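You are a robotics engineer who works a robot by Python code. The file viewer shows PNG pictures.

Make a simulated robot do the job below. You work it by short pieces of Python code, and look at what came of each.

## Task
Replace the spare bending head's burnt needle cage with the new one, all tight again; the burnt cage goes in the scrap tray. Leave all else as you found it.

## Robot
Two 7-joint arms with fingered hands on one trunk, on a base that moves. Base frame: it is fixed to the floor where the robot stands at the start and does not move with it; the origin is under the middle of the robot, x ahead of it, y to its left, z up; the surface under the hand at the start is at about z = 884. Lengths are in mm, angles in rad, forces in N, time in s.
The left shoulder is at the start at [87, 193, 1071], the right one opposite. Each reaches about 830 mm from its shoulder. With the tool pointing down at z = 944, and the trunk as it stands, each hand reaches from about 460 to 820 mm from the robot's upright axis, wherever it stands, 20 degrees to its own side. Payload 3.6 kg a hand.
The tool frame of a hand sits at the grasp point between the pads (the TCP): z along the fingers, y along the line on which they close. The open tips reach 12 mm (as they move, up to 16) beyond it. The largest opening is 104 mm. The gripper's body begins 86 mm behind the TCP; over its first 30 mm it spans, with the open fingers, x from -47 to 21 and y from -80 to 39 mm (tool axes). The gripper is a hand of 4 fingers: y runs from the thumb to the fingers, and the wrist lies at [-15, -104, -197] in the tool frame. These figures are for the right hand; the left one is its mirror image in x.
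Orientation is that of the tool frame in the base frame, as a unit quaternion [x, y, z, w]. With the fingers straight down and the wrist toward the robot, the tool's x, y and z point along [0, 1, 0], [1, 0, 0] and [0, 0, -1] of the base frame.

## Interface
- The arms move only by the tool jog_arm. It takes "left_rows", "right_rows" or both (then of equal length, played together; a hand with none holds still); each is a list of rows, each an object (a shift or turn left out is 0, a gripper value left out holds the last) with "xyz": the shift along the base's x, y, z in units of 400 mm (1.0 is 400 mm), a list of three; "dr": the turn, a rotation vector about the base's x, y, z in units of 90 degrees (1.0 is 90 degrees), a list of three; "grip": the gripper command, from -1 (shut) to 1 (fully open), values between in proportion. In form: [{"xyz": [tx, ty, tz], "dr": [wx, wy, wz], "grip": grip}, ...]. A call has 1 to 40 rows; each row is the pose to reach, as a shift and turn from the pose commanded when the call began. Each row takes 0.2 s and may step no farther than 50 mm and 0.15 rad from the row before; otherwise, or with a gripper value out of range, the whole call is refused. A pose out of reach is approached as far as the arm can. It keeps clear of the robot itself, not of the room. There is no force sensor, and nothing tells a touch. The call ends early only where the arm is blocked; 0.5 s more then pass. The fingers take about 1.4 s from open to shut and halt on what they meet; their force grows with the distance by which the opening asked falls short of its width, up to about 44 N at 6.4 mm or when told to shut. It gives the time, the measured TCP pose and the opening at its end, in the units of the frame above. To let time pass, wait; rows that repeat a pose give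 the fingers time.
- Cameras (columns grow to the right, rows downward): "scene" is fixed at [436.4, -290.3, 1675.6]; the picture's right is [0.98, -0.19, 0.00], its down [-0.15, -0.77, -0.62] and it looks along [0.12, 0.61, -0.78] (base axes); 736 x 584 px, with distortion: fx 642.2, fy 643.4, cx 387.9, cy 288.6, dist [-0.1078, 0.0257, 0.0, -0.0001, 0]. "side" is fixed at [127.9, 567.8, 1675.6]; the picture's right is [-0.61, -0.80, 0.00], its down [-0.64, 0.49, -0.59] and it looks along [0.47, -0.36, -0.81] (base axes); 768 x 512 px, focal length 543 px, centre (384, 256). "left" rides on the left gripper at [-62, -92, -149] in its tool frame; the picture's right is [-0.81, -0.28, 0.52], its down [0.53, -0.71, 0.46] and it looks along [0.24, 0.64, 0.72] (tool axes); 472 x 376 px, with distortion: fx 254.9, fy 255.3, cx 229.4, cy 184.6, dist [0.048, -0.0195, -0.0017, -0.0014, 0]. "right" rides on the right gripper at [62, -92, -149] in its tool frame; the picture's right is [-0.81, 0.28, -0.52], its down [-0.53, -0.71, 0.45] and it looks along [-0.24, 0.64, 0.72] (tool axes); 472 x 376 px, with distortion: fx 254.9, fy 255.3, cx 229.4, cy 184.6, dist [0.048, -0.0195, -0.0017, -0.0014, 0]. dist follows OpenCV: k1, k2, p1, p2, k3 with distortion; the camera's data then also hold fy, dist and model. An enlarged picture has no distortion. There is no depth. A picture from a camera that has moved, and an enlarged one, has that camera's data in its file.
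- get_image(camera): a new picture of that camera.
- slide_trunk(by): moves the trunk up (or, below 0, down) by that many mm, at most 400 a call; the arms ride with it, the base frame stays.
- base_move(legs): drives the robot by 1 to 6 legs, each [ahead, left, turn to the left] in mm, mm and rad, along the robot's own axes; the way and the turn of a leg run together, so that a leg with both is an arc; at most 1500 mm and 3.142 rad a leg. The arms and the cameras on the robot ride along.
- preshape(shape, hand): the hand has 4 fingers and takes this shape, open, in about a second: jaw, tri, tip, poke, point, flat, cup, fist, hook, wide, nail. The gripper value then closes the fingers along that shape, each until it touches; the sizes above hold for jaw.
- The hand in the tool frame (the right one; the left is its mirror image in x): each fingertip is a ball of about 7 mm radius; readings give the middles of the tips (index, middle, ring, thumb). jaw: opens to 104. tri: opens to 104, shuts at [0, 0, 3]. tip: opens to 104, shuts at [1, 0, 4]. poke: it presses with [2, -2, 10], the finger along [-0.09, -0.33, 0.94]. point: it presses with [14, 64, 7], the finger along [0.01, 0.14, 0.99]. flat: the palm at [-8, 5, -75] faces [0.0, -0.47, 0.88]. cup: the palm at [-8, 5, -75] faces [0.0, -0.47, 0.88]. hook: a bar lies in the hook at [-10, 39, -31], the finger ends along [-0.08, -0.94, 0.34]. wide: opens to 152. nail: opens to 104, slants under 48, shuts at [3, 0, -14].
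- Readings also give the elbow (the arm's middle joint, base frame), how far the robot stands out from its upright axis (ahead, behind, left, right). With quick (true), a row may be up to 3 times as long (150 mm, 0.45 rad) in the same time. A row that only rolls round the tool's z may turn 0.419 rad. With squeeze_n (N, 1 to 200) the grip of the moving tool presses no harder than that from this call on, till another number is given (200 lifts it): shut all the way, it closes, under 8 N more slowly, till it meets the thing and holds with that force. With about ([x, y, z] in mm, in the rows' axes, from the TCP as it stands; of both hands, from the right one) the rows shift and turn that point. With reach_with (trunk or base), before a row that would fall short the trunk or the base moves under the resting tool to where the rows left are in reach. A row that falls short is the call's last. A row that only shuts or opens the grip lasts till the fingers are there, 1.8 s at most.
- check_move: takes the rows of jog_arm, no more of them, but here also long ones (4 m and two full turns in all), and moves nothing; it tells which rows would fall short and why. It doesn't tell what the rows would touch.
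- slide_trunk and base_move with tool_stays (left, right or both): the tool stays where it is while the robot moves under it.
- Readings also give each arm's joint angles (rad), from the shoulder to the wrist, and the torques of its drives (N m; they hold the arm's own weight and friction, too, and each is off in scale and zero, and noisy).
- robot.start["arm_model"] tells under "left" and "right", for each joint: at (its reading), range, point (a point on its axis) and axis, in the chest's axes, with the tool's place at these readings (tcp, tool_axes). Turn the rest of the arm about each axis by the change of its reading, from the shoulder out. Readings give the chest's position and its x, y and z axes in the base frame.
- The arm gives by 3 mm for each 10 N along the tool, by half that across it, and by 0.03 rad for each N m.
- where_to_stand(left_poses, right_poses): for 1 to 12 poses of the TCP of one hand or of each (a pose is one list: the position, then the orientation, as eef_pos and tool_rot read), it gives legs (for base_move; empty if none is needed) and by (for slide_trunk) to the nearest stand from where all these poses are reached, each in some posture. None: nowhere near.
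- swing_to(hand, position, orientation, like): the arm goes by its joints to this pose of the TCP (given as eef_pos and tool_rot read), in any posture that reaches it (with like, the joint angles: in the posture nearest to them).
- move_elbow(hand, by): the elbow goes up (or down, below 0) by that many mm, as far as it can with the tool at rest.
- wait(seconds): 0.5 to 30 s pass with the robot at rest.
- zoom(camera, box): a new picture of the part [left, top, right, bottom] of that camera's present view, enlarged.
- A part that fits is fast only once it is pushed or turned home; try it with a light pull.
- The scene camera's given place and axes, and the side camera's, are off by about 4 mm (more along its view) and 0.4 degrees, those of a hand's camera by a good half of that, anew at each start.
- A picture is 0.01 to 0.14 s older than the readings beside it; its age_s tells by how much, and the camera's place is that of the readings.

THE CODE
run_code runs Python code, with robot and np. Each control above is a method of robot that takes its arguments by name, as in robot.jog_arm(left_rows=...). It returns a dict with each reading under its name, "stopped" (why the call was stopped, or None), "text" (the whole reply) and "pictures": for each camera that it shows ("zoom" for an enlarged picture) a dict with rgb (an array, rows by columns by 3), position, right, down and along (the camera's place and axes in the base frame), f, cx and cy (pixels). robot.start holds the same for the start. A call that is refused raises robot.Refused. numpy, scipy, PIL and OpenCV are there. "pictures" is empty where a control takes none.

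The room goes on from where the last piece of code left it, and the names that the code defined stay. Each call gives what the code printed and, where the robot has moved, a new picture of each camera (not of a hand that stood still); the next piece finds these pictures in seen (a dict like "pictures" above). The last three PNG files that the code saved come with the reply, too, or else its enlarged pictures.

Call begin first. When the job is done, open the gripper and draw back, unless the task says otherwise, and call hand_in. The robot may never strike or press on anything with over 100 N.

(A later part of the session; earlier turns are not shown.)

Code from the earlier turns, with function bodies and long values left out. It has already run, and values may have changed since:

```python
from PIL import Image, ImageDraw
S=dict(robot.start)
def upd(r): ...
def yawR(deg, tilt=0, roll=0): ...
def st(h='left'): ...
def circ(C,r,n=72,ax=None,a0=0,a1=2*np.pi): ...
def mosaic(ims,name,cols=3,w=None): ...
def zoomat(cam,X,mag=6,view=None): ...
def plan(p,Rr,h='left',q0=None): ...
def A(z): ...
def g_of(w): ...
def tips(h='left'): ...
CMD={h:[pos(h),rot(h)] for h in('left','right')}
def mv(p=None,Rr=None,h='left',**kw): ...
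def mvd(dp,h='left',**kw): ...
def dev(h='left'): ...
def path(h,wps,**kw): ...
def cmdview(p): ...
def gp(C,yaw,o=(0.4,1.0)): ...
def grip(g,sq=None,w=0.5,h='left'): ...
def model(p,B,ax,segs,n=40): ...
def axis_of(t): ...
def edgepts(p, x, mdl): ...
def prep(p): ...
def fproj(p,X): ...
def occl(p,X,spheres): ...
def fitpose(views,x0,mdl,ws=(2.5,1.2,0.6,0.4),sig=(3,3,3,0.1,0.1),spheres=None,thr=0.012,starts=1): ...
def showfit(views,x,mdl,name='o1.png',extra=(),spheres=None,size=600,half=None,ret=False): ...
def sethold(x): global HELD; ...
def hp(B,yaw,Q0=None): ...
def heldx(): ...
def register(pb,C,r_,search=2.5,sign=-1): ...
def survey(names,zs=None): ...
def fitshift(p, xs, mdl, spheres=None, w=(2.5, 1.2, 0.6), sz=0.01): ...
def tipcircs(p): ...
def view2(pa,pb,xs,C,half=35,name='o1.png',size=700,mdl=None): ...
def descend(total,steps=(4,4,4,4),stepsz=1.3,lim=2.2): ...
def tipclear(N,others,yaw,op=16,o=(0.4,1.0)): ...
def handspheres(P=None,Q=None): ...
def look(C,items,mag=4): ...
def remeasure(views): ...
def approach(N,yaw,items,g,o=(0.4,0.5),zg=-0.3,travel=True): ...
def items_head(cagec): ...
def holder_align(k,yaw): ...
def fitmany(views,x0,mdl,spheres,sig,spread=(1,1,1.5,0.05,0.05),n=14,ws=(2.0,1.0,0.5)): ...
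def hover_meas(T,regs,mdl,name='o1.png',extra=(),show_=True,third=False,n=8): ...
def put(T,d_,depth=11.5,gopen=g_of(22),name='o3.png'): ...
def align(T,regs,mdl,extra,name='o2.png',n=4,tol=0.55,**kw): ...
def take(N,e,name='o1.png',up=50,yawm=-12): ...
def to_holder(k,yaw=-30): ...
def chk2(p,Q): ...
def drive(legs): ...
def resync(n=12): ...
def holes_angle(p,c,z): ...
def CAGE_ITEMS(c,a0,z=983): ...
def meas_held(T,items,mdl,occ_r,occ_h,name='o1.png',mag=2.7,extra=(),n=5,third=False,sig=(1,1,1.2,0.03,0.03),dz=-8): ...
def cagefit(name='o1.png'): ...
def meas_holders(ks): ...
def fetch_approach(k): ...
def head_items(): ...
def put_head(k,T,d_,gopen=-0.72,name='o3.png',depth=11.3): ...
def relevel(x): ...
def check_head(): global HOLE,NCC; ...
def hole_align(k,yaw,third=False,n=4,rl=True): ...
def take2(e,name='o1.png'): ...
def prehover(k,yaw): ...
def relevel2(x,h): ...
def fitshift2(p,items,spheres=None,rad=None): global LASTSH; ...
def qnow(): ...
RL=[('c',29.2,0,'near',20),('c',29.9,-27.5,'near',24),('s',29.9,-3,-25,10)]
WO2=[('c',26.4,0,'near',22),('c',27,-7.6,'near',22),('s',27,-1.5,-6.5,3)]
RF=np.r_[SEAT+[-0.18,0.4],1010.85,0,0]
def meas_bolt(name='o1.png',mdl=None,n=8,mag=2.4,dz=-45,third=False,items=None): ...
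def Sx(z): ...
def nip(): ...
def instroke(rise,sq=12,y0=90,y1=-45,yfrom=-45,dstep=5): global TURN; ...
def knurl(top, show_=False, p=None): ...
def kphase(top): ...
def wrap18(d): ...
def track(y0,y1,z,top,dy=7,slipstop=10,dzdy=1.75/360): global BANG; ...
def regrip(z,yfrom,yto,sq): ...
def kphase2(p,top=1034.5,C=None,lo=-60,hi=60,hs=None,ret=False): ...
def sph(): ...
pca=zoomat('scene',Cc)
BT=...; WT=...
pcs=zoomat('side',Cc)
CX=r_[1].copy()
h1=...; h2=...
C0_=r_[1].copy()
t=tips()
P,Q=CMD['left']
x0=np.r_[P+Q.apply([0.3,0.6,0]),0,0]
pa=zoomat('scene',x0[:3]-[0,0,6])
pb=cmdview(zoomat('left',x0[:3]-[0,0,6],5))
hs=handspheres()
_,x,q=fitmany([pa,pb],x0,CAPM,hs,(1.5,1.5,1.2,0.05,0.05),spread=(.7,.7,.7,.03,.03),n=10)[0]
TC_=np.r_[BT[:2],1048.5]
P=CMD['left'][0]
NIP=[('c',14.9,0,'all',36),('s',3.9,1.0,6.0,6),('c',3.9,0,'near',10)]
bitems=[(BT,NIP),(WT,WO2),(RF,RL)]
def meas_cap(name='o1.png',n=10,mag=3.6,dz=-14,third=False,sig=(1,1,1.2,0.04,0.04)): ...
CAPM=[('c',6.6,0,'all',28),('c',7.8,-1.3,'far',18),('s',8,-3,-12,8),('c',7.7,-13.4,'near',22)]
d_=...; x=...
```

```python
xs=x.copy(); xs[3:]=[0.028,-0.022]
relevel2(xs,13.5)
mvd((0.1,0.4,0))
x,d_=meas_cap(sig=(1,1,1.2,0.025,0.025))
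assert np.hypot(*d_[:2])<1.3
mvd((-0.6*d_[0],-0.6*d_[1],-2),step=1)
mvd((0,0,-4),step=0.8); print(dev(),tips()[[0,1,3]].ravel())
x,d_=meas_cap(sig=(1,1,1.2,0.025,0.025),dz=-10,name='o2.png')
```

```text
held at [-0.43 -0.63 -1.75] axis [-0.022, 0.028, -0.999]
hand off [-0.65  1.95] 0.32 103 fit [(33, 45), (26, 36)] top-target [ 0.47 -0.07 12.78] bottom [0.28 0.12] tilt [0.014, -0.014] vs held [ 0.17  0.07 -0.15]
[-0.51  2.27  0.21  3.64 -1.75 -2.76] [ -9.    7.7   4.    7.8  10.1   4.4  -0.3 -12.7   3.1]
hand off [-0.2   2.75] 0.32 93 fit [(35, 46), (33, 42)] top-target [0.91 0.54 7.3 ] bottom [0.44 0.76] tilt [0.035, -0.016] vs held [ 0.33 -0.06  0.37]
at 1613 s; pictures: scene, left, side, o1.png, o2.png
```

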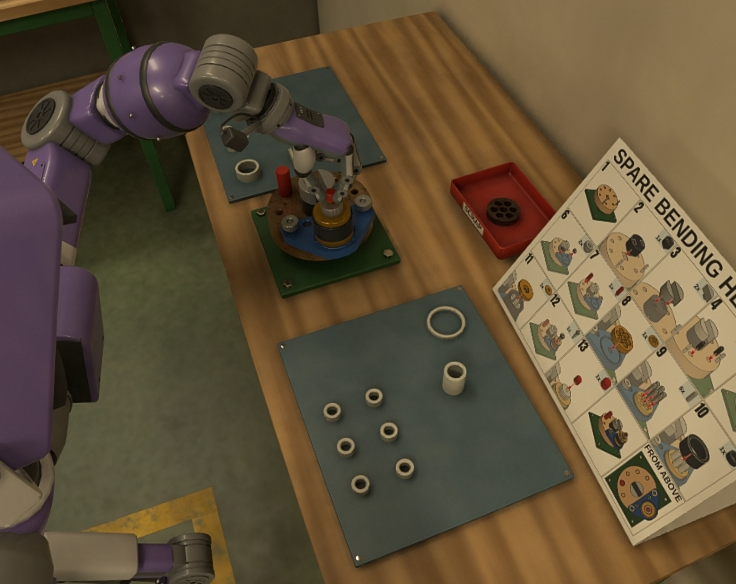

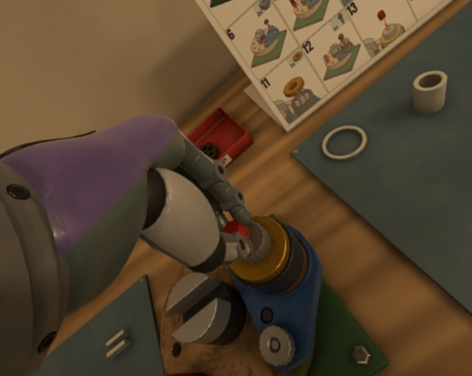

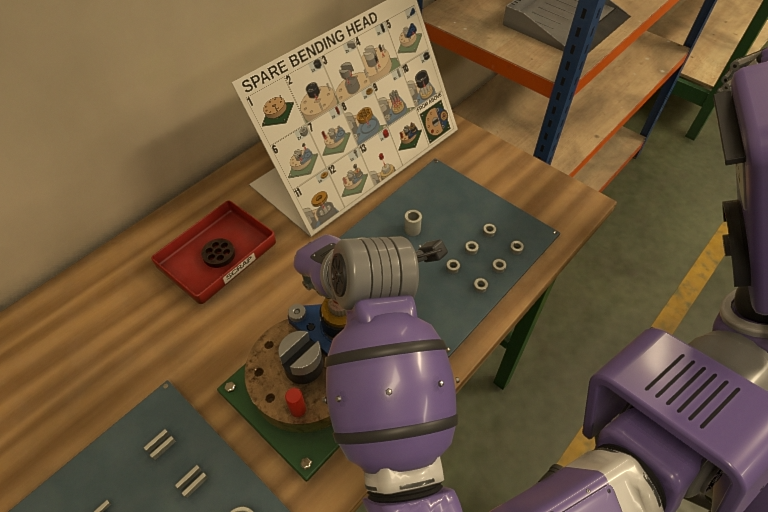

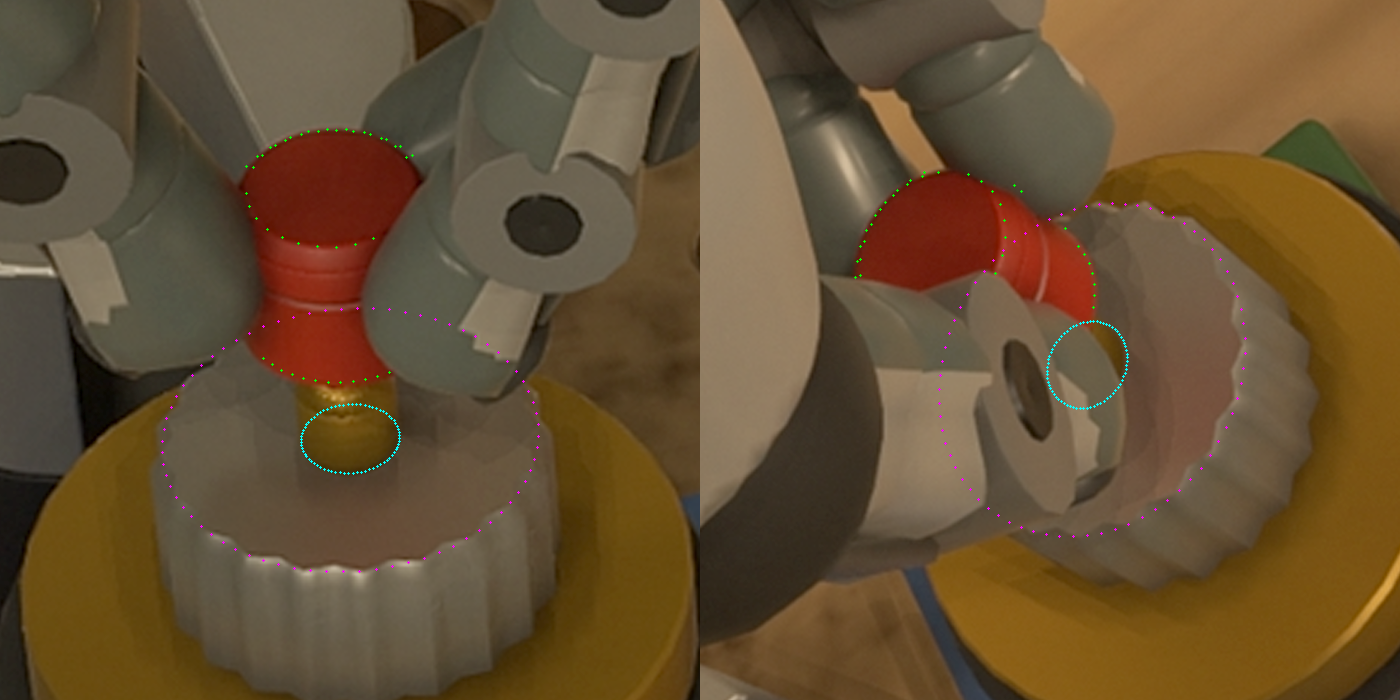

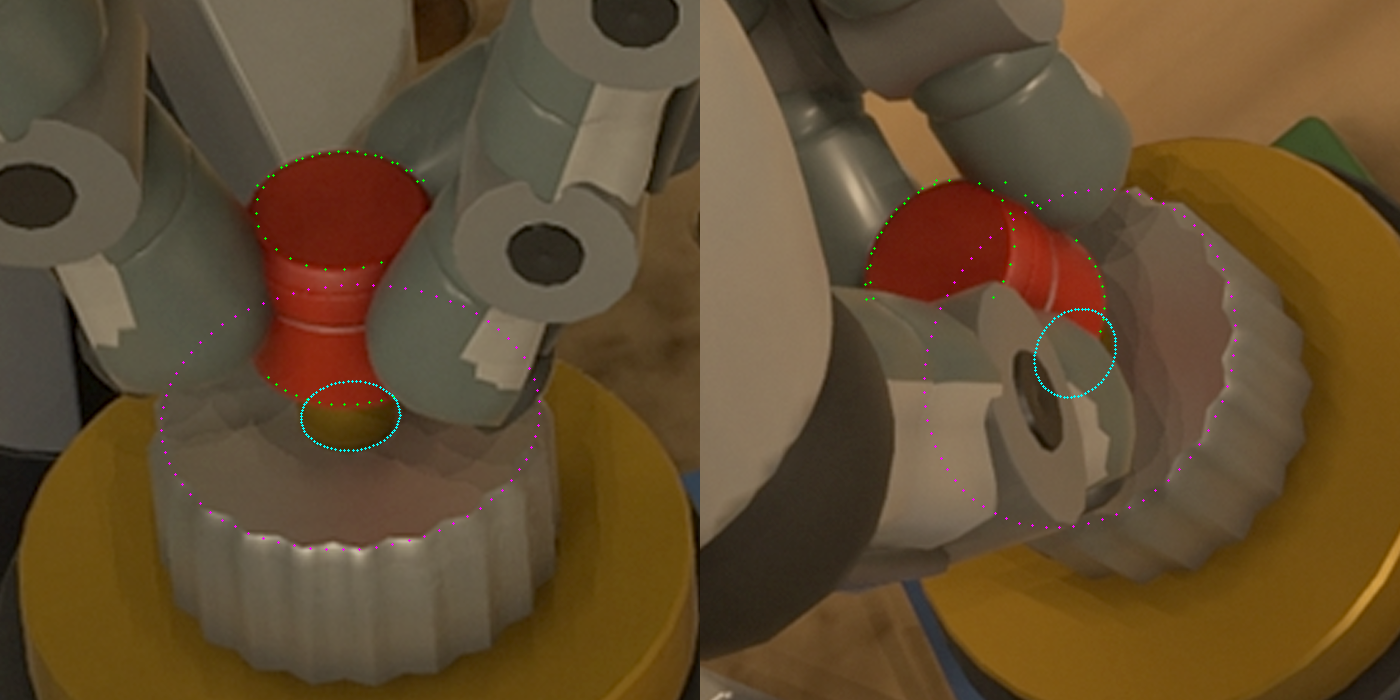

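```python
FSRAD=3.2
sethold(np.r_[x[:3]+LASTSH,0,0])
mvd((-0.45,-0.55,-0.5),step=1)
for i in range(4):
    mvd((0,0,-1.8),step=0.6); print(dev()[:3],tips()[[0,1,3]].ravel())
    x,d_=meas_cap(sig=(1,1,1.5,0.025,0.025),dz=-8,name='o2.png',n=8)
    lag=x[2]-heldx()[2]
    if d_[2]<0.6 or lag>2.0: break
    if np.hypot(*d_[:2])>0.5: mvd((-0.5*d_[0],-0.5*d_[1],0))
```

```text
held at [-0.49 -0.29 -2.11] axis [-0.022, 0.028, -0.999]
[-0.96  1.32 -0.19] [ -9.    7.7   4.    8.8  10.9   4.4  -0.4 -12.8   2.9]
hand off [-1.15  2.5 ] 0.33 91 fit [(30, 43), (25, 39)] top-target [-0.14 -0.1   4.19] bottom [-0.26  0.08] tilt [0.009, -0.014] vs held [ 0.35  0.16 -0.81]
[0.24 1.32 0.01] [ -9.    7.7   4.    8.8  10.9   4.4  -1.2 -12.4   2.7]
hand off [-0.85  2.15] 0.32 93 fit [(41, 45), (30, 38)] top-target [-0.23 -0.7   3.22] bottom [-0.57 -0.38] tilt [0.025, -0.024] vs held [-0.04 -0.09  0.02]
[-1.05  1.33  0.51] [ -9.    7.7   4.    8.8  10.9   4.4   0.2 -11.8   2.7]
hand off [-1.05  1.95] 0.33 85 fit [(26, 42), (31, 38)] top-target [ 0.35 -0.26  0.95] bottom [-0.51 -0.04] tilt [0.064, -0.016] vs held [ 0.46  0.36 -0.45]
[-0.9   0.8   0.41] [ -9.    7.7   4.    8.8  10.9   4.4   0.2 -11.8   2.7]
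hand off [-0.75  1.8 ] 0.34 88 fit [(36, 41), (31, 40)] top-target [ 0.29 -0.61  0.25] bottom [-0.08 -0.27] tilt [0.027, -0.025] vs held [-0.16  0.14  0.65]
at 1619 s; pictures: scene, left, side, o2.png
```

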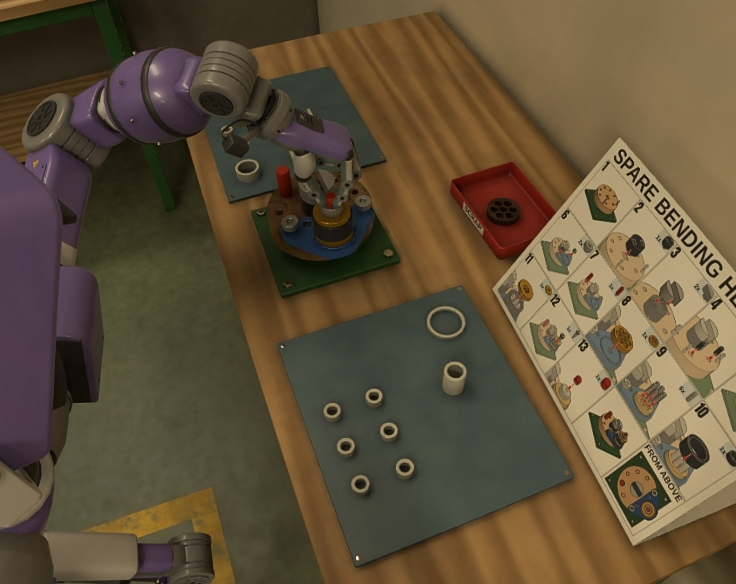

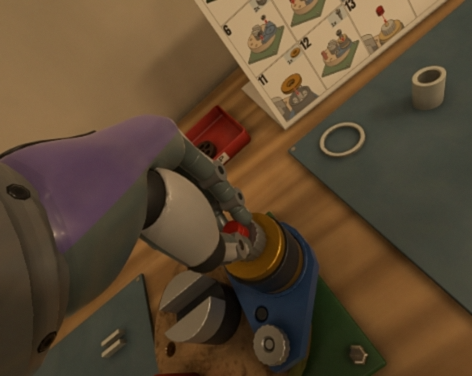

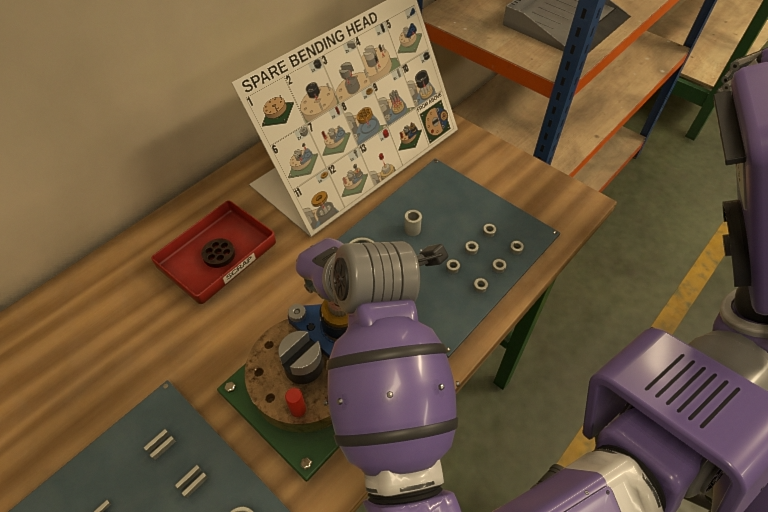

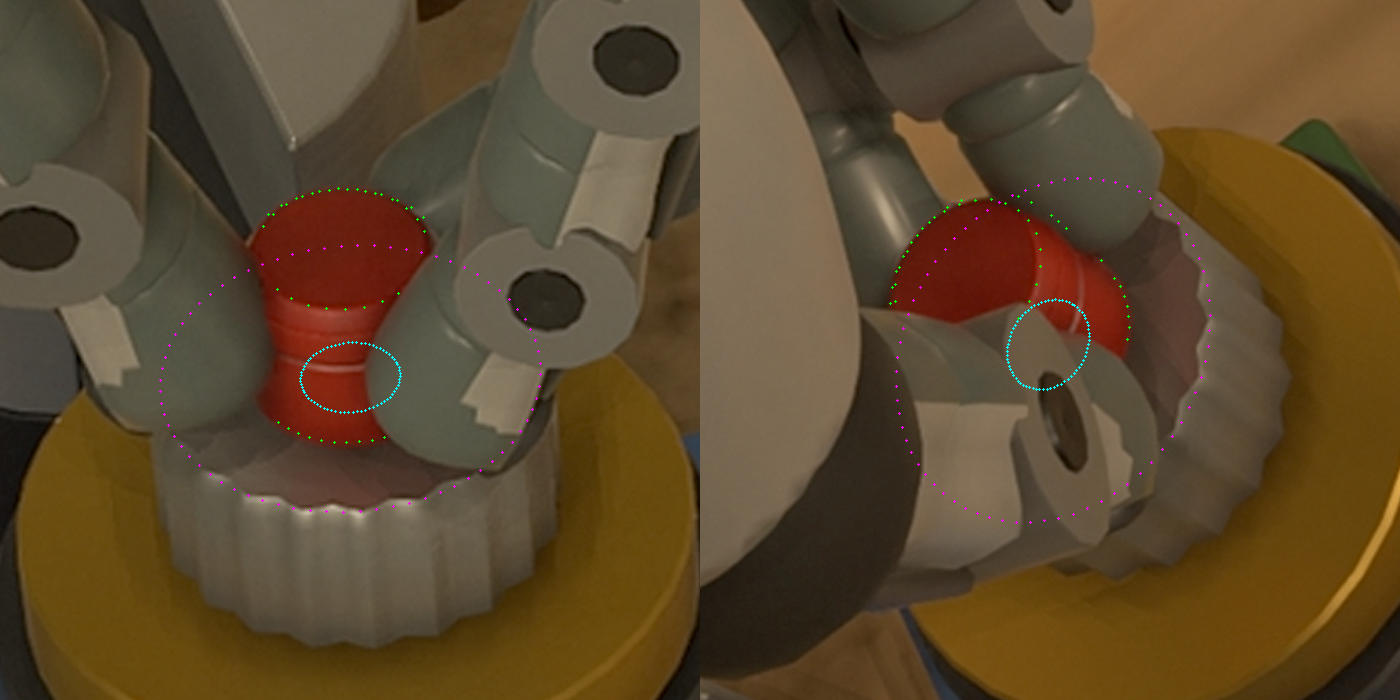

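```python
zc=CMD['left'][0][2]
mvd((0,0,-2.5),step=0.6); print('push',dev()[:3],tips()[[0,1,3]].ravel())
x,d_=meas_cap(sig=(1,1,2.5,0.025,0.025),dz=-8,name='o1.png',n=8)
def capz():
    p_=zoomat('scene',A(1040)); x_,q_=fitpose([p_],np.r_[TC_,0,0],CAPM,spheres=handspheres(),sig=(1,0.01,3,0.001,0.001),ws=(2.5,1.2,0.6),starts=4); return round(x_[2]-TC_[2],2),q_,p_
print('pushed',capz()[:2])
mvd((0,0,3.2),step=0.8); upd(robot.wait(seconds=0.5)); print('neutral',capz()[:2],dev()[:3])
mvd((0,0,1.4),step=0.7); upd(robot.wait(seconds=0.5)); c=capz(); print('pulled',c[:2],dev()[:3])
mvd((0,0,-1.4),step=0.7)
mosaic([c[2]['rgb']],'o2.png',1)
```

```text
push [ 0.2  -0.6   3.01] [ -9.    7.7   4.    8.8  10.9   4.4   0.2 -11.8   2.7]
hand off [0.3 2. ] 0.34 94 fit [(36, 48), (37, 46)] top-target [-0.07 -0.63  0.2 ] bottom [-0.47 -0.56] tilt [0.03, -0.005] vs held [-1.57 -0.08  3.1 ]
pushed (np.float64(-0.21), [(34, 46)])
neutral (np.float64(-0.16), [(40, 44)]) [0.5  1.3  0.31]
pulled (np.float64(0.79), [(41, 50)]) [-1.2   0.7   0.01]
at 1624 s; pictures: scene, side, o1.png, o2.png
```

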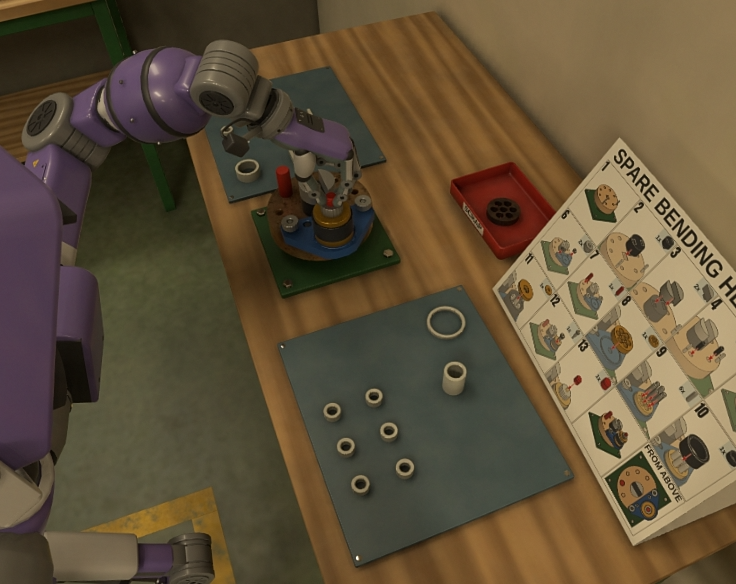

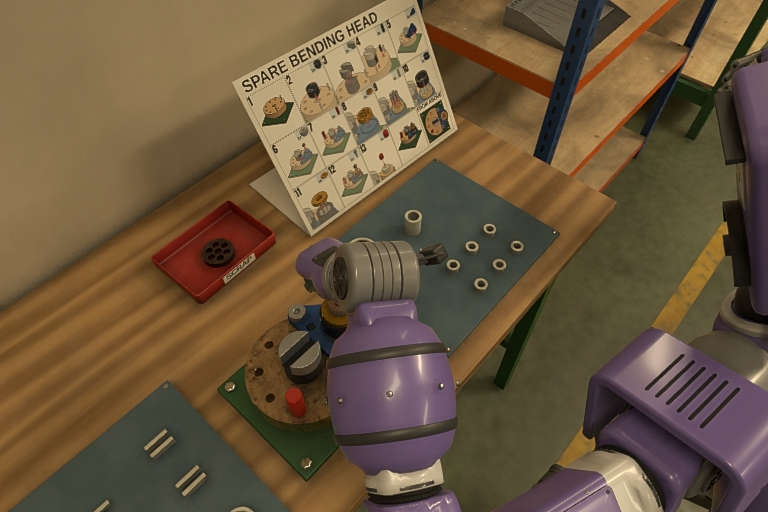

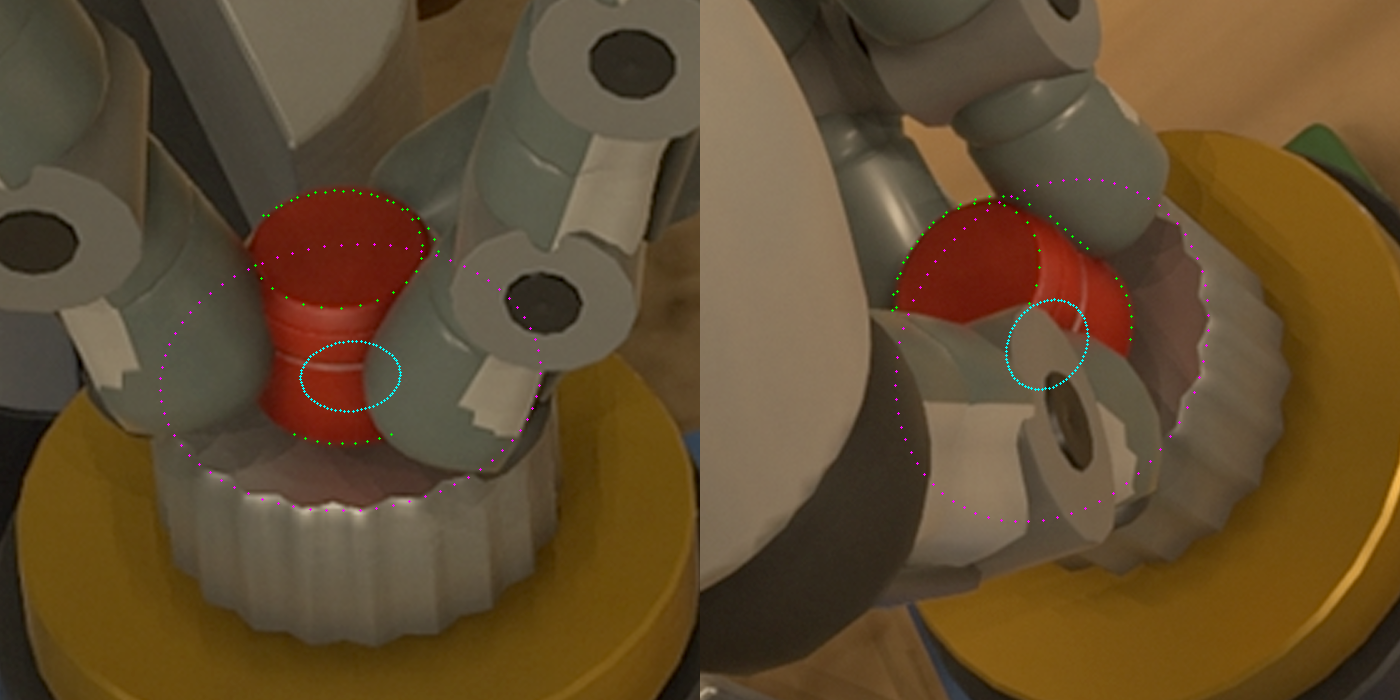

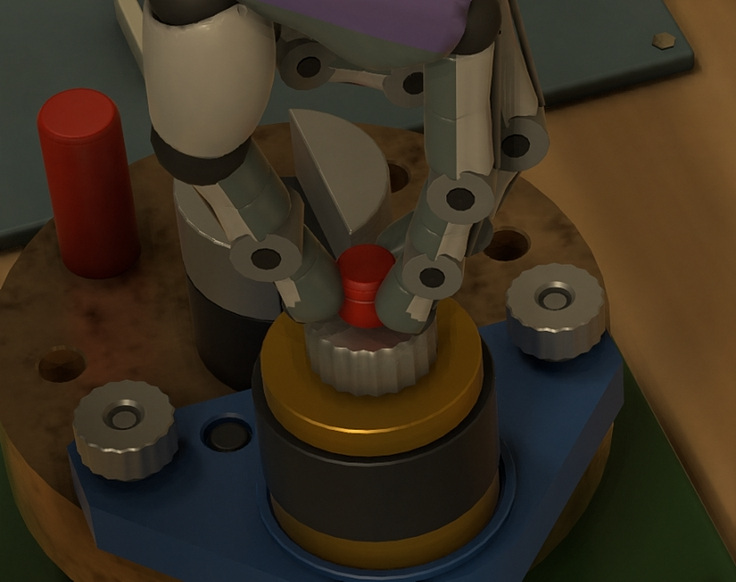

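```python
mvd((0,0,-0.8),step=0.6)
grip(g_of(30),w=0.6)
mvd((0,0,15),step=3); mvd((0,0,25),step=8); upd(robot.wait(seconds=0.5))
pa=zoomat('scene',A(1040)); x,q=fitpose([pa],np.r_[TC_,0,0],CAPM,sig=(1,1,0.3,0.02,0.02),starts=4); print('cap loose',x[:3]-TC_,np.round(x[3:],3).tolist(),q)
r=upd(robot.preshape(shape='poke',hand='left')); print(r['text'][:900])
print(tips(),dev())
ims=showfit([pa],x,CAPM,size=500,half=25,ret=True); mosaic(ims,'o1.png',1)
```

```text
grip 29.5 [ -8.4  22.7   4.4   8.6  22.5   3.9   0.9 -22.9   3.2] dev [-0.4   0.7  -0.39  5.01 -0.3   0.07]
cap loose [-0.36 -0.1   0.02] [-0.001, -0.001] [(60, 84)]
t: 1631.3
left_eef_pos: [477.6, 378.0, 1086.5]
left_tool_rot: [0.707, 0.707, 0.005, 0.017]
left_width: 0.3
left_shape: poke
left_fingertips: [[-1.7, 2.8, 3.6], [8.7, -3.8, -43.2], [25.0, -6.2, -52.9], [-8.8, 0.3, -39.9]]
left_joint angles: [0.367, 1.805, 0.796, 1.843, 1.686, -1.398, 0.449]
left_joint torques: [7.82, 11.15, 7.8, -1.63, -0.23, 0.46, -0.06]
left_elbow: [129.8, 493.3, 1146.5]
right_eef_pos: [339.6, -379.7, 1090.1]
right_tool_rot: [0.707, 0.707, 0.0, 0.002]
right_width: 103.7
right_shape: jaw
right_fingertips: [[6.3, 57.8, 2.9], [-11.0, 58.8, 4.5], [-27.6, 59.3, 0.7], [-0.4, -58.9, 2.7]]
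right_joint angles: [2.454, 1.681, -0.906, 2.152, -1.372, 1.796, -2.635]
right_joint torques: [3.24, -4.36, 4.86, -1.45, -0.25, -0.38, 0.02]
right_elbow: [72.5, -504.3, 1076.0]
trunk travel left (down, up): [-291.0, 245.0]
robot x, y, heading: [-3.4, 1.3, 0.004]
stands out: [522.0, 286.0, 560
[[ -1.7   2.8   3.6]
 [  8.7  -3.8 -43.2]
 [ 25.   -6.2 -52.9]
 [ -8.8   0.3 -39.9]] [-1.    1.7   0.61  5.01 -3.13  0.1 ]
at 1631 s; pictures: scene, left, side, o1.png
```

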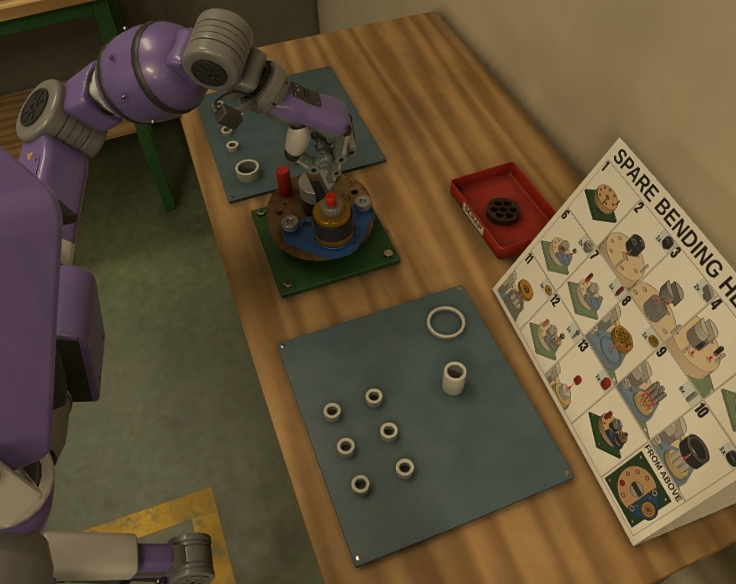

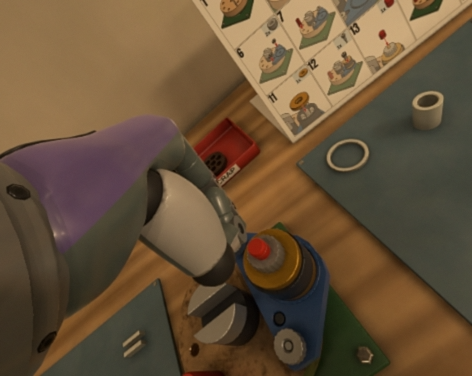

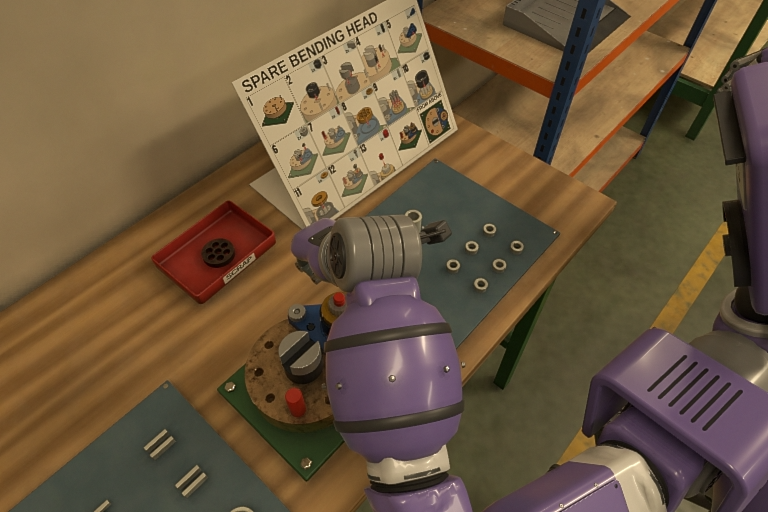

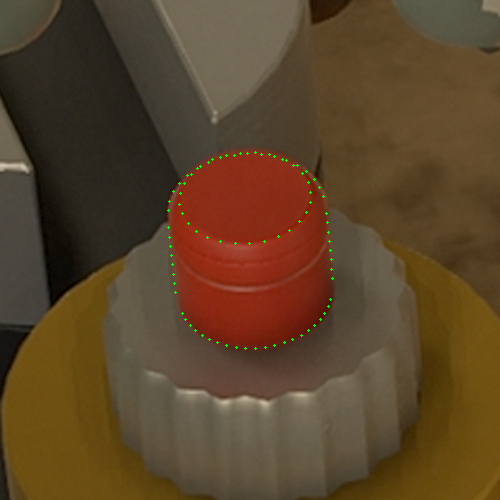

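```python
CP=x.copy(); CP[3:]=0
t0_=tips()[0]; Q=yawR(0)
def pk(h,e=np.zeros(3)): return (np.r_[CP[:2],CP[2]+7+h]-Q.apply([t0_[0],t0_[1]-1.0,t0_[2]])-e,Q)
e=np.array([-0.8,2.0,0])
mv(*pk(14,e),step=4,astep=0.02); mv(*pk(6,e),step=1.5)
def handspheres_poke():
    P,Qc=CMD['left']; t=tips()[0]
    return [(P+Qc.apply(t+np.array([0,0.33,-0.94])*s_),r_) for s_,r_ in((0,7.6),(6,7.6),(12,8.5),(18,9.5),(26,9))]
upd(robot.wait(seconds=0.5))
pa=zoomat('scene',A(1050)); pb=cmdview(zoomat('left',A(1045),3.6))
sh,s_,n_=fitshift2(pb,[(CP,CAPM)]+bitems,handspheres()); print('hand off',-sh)
pb['position']=pb['position']-sh; pb['pose_left']=(pb['pose_left'][0]-sh,pb['pose_left'][1]); pa['pose_left']=pb['pose_left']
print('tip centre - cap top',CMD['left'][0]-sh+CMD['left'][1].apply(tips()[0])-CP[:3])
view2(pa,pb,[CP],A(1052),half=30,size=650,mdl=CAPM)
```

```text
hand off [-0.8   1.65 -0.  ]
tip centre - cap top [-1.6  -0.45 13.7 ]
at 1634 s; pictures: scene, left, side, o1.png
```

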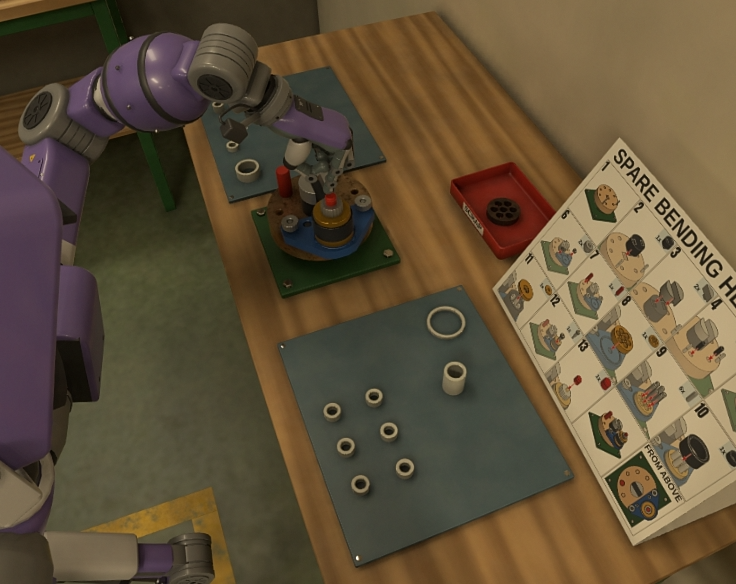

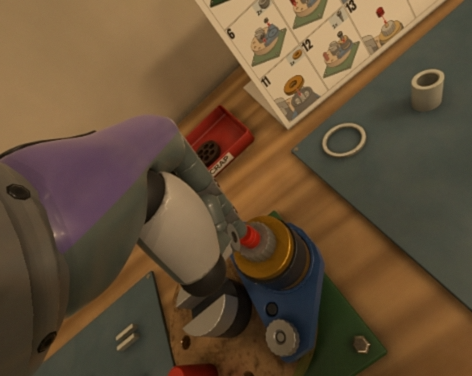

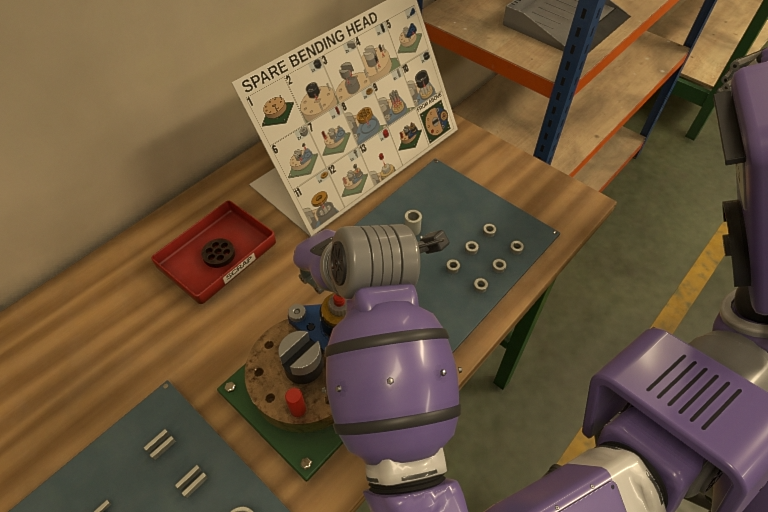

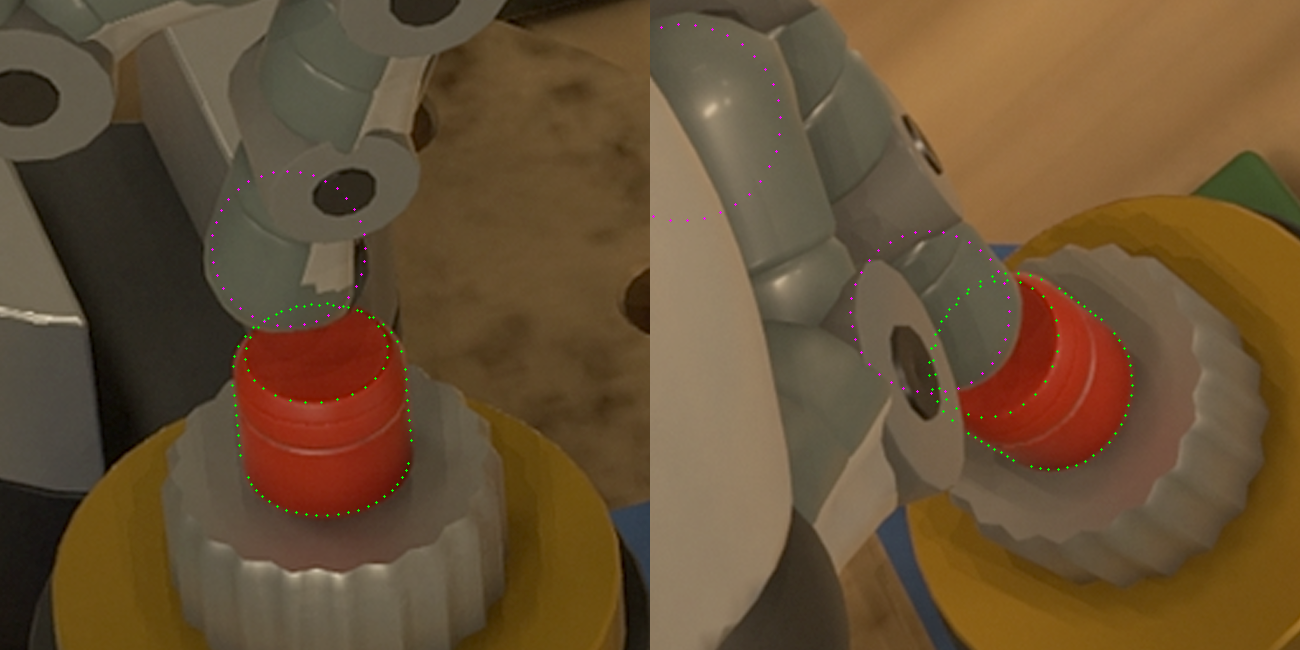

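```python
mvd((2.0,0.4,-3),step=1.2)
tq0=np.array(S['left_joint torques']); d0=dev(); print(d0,tips()[0])
tot=0
for i in range(8):
    mvd((0,0,-1.8),step=0.6); tot+=1.8; d=dev(); t=tips()[0]
    print(round(tot,1),d[:3],t,np.round(np.array(S['left_joint torques'])-tq0,1)[:4])
    if d[2]>6 or abs(t[1]-t0_[1])>4.5 or abs(t[0]-t0_[0])>4.5: break
upd(robot.wait(seconds=0.8))
pa=zoomat('scene',A(1045)); x,q=fitpose([pa],np.r_[CP[:3],0,0],CAPM[2:],spheres=handspheres_poke(),sig=(1,0.01,2,0.001,0.001),starts=4); print('cap pressed',x[:3]-TC_,q,dev())
ims=showfit([pa],x,CAPM,size=600,half=28,ret=True); mosaic(ims,'o1.png',1)
```

```text
[-0.19  0.3   1.18 -2.83 -2.83  2.83] [-1.8  0.2  2.9]
1.8 [ 0.41  0.5  -0.12] [-1.8  0.2  2.9] [-0.2 -0.2  0.2 -0.6]
3.6 [0.51 0.7  0.78] [-1.8  0.2  2.9] [-0.3 -1.1 -0.6  0.6]
5.4 [0.91 0.6  2.38] [-1.8  0.2  2.9] [-2.2 -0.6 -1.9  0.8]
7.2 [0.71 0.4  4.48] [-1.8  0.2  2.9] [-4.1 -1.  -3.6  1. ]
9.0 [0.41 0.6  6.28] [-1.8  1.1  3.4] [-4.5 -2.6 -4.6  1.1]
cap pressed [-0.11 -0.1  -0.26] [(33, 34)] [  1.71   1.8    5.98  -4.24 -15.56   0.  ]
at 1641 s; pictures: scene, left, side, o1.png
```

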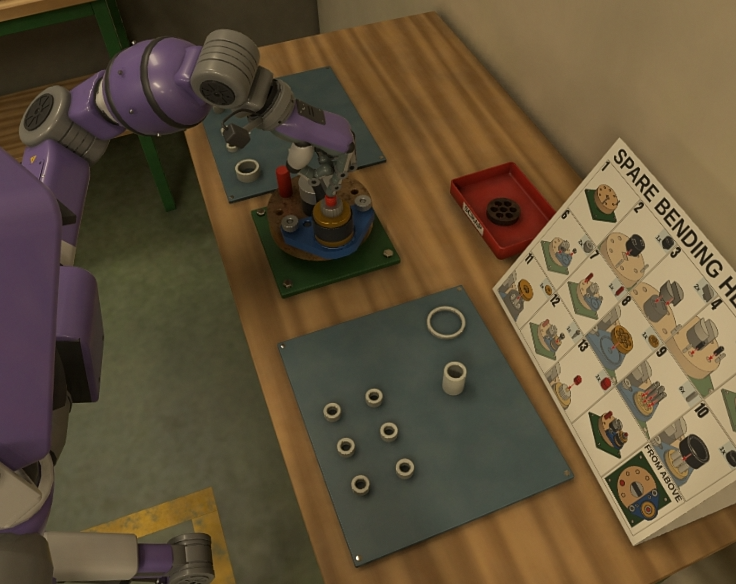

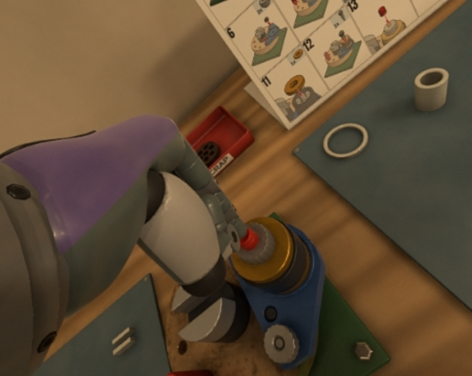

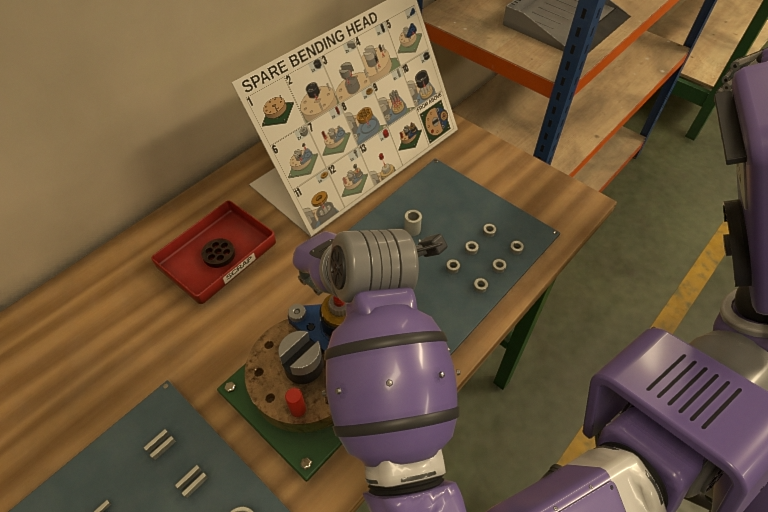

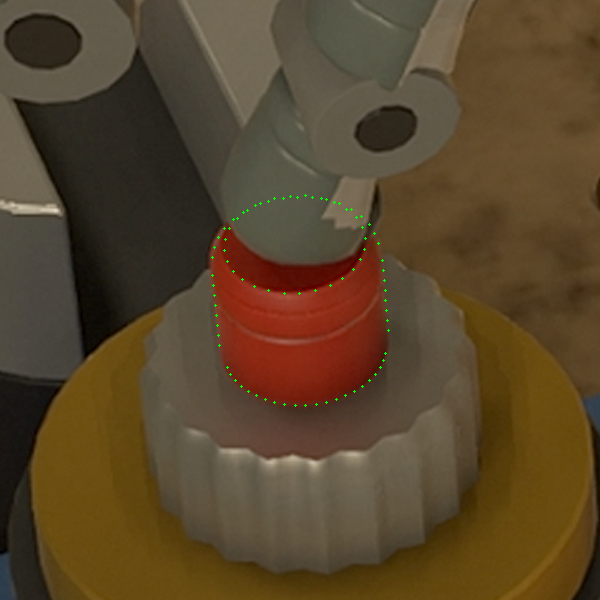

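```python
mvd((0,0,9),step=1.5); mvd((0,0,35),step=8); upd(robot.wait(seconds=0.5))
pa=zoomat('scene',A(1040)); x,q=fitpose([pa],np.r_[TC_,0,0],CAPM,sig=(1,0.01,2,0.001,0.001),starts=4); print('cap after press',x[:3]-TC_,q)
r=upd(robot.preshape(shape='tri',hand='left')); grip(g_of(30),10,w=0)
o_=(0.0,0.3); e=np.array([-0.9,2.0,0]); CC_=np.r_[TC_[:2],1049.6]
mv(*gp(CC_+[0,0,16]-e,0,o_),step=6); mv(*gp(CC_+[0,0,6]-e,0,o_),step=2)
pa,pb,e=look(A(1040),[(CP,CAPM)]+bitems,mag=3.6)
mv(*gp(CC_-e,0,o_),step=1.2)
grip(-1,10,w=0.8); c=capz(); print('gripped',c[:2],dev()[:3]); zs=[]
ims=[c[2]]
for i in range(2):
    mvd((0,0,0.9),step=0.45); upd(robot.wait(seconds=0.5)); c=capz(); print('pull',0.9*(i+1),c[:2],dev()[:3]); ims.append(c[2])
mvd((0,0,-1.8),step=0.6)
mosaic(showfit(ims,np.r_[TC_,0,0],CAPM,size=500,half=24,ret=True),'o1.png',3)
```

```text
cap after press [-0.09 -0.   -0.14] [(56, 84)]
grip 31.7 [ -8.8  20.5   3.    8.8  21.1   3.2  -0.2 -23.6   2.7] dev [-0.19  2.    1.18 -1.41 -4.24  0.  ]
hand off its command by [-0.6   2.15] 0.261 201 dev [0.15 2.4  0.3 ]
grip 8.0 [ -9.3   9.6   3.2   8.5  10.8   3.   -0.1 -11.9   2.6] dev [-0.35  1.25 -0.9  -4.24 -4.24  0.  ]
gripped (np.float64(0.13), [(40, 48)]) [-0.35  1.25 -0.9 ]
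pull 0.9 (np.float64(0.15), [(41, 47)]) [-0.35  1.25 -1.3 ]
pull 1.8 (np.float64(0.17), [(36, 47)]) [-0.45  1.35 -2.  ]
at 1657 s; pictures: scene, left, side, o1.png
```

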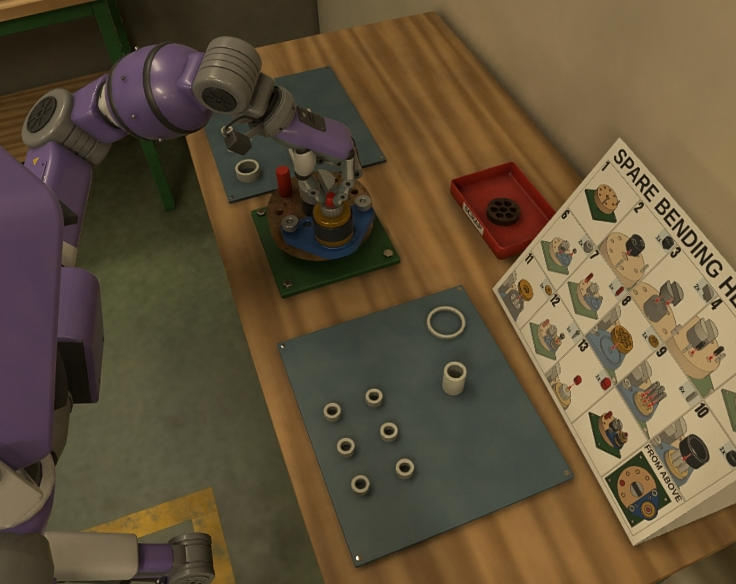

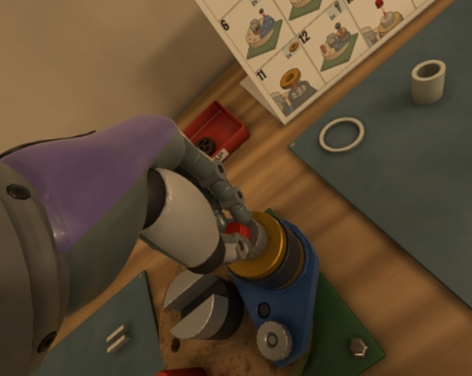

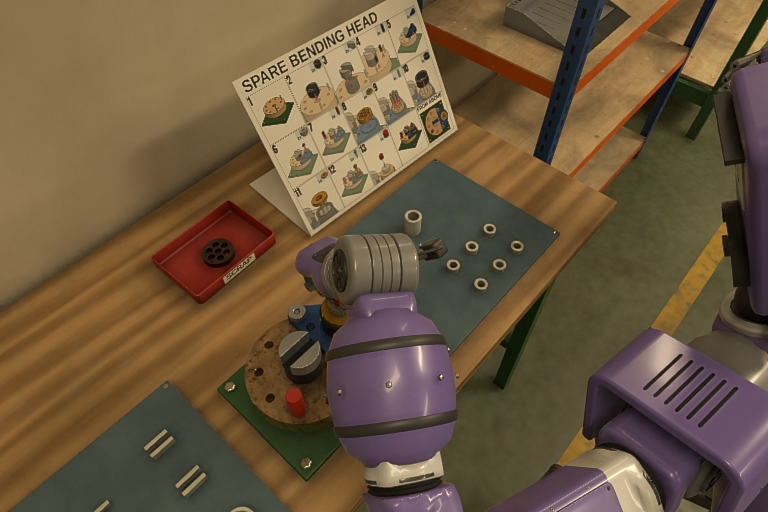

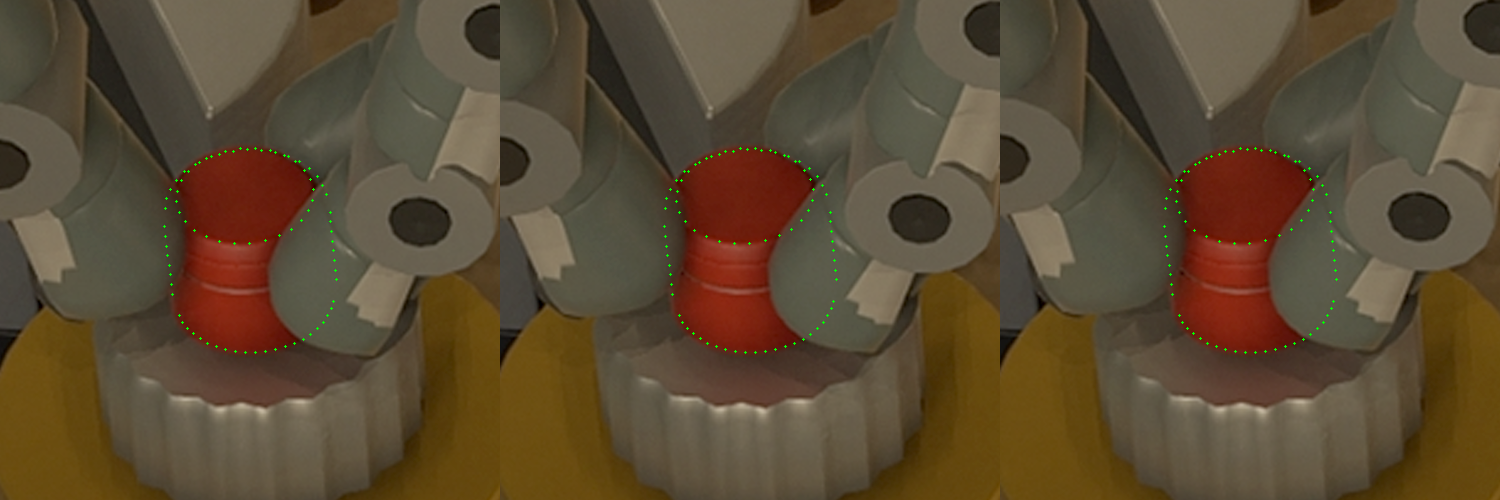

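```python
grip(g_of(32),w=0.6)
mvd((0,0,16),step=3); mvd((0,0,45),step=12)
grip(1,200,w=0.5)
print(plan(np.array([340,380,1110.]),yawR(0)), robot.start.get('left_eef_pos'), robot.start.get('right_eef_pos'))
path('left',[(np.array([400,400,1130.]),yawR(0),20)]); st()
s0=robot.start['pictures']; print(s0.keys())
a=robot.get_image(camera='scene')['pictures']['scene']['rgb']; b=robot.get_image(camera='side')['pictures']['side']['rgb']
Image.fromarray(np.hstack([s0['scene']['rgb'],a])).save('o1.png'); Image.fromarray(np.hstack([s0['side']['rgb'],b])).save('o2.png')
```

```text
grip 32.8 [ -8.8  22.8   3.9   8.3  22.1   3.1   1.1 -23.1   3.2] dev [-0.45  1.35 -0.5  -4.24 -4.24  0.  ]
grip 102.4 [ -9.6  57.2   3.    9.   59.5   3.6   0.  -59.2   2.2] dev [ 0.35  0.95  0.3  -4.24 -4.24  0.  ]
{'err': np.float64(0.0), 'margin': np.float64(0.42), 'clear': (np.float64(154.2), 'bolt', 12)} [348.9, 485.8, 1096.8] [417.0, 41.9, 1183.4]
left t 1664.7 pos [ 400.1  400.4 1130.4] yaw 0.0 zax [0.007, -0.004, -1.0] w 102.4 q [ 0.59  1.7   0.87  1.86  1.73 -1.73  0.4 ]
dict_keys(['scene', 'right', 'left', 'side'])
at 1665 s; pictures: scene, left, side, o1.png, o2.png
```

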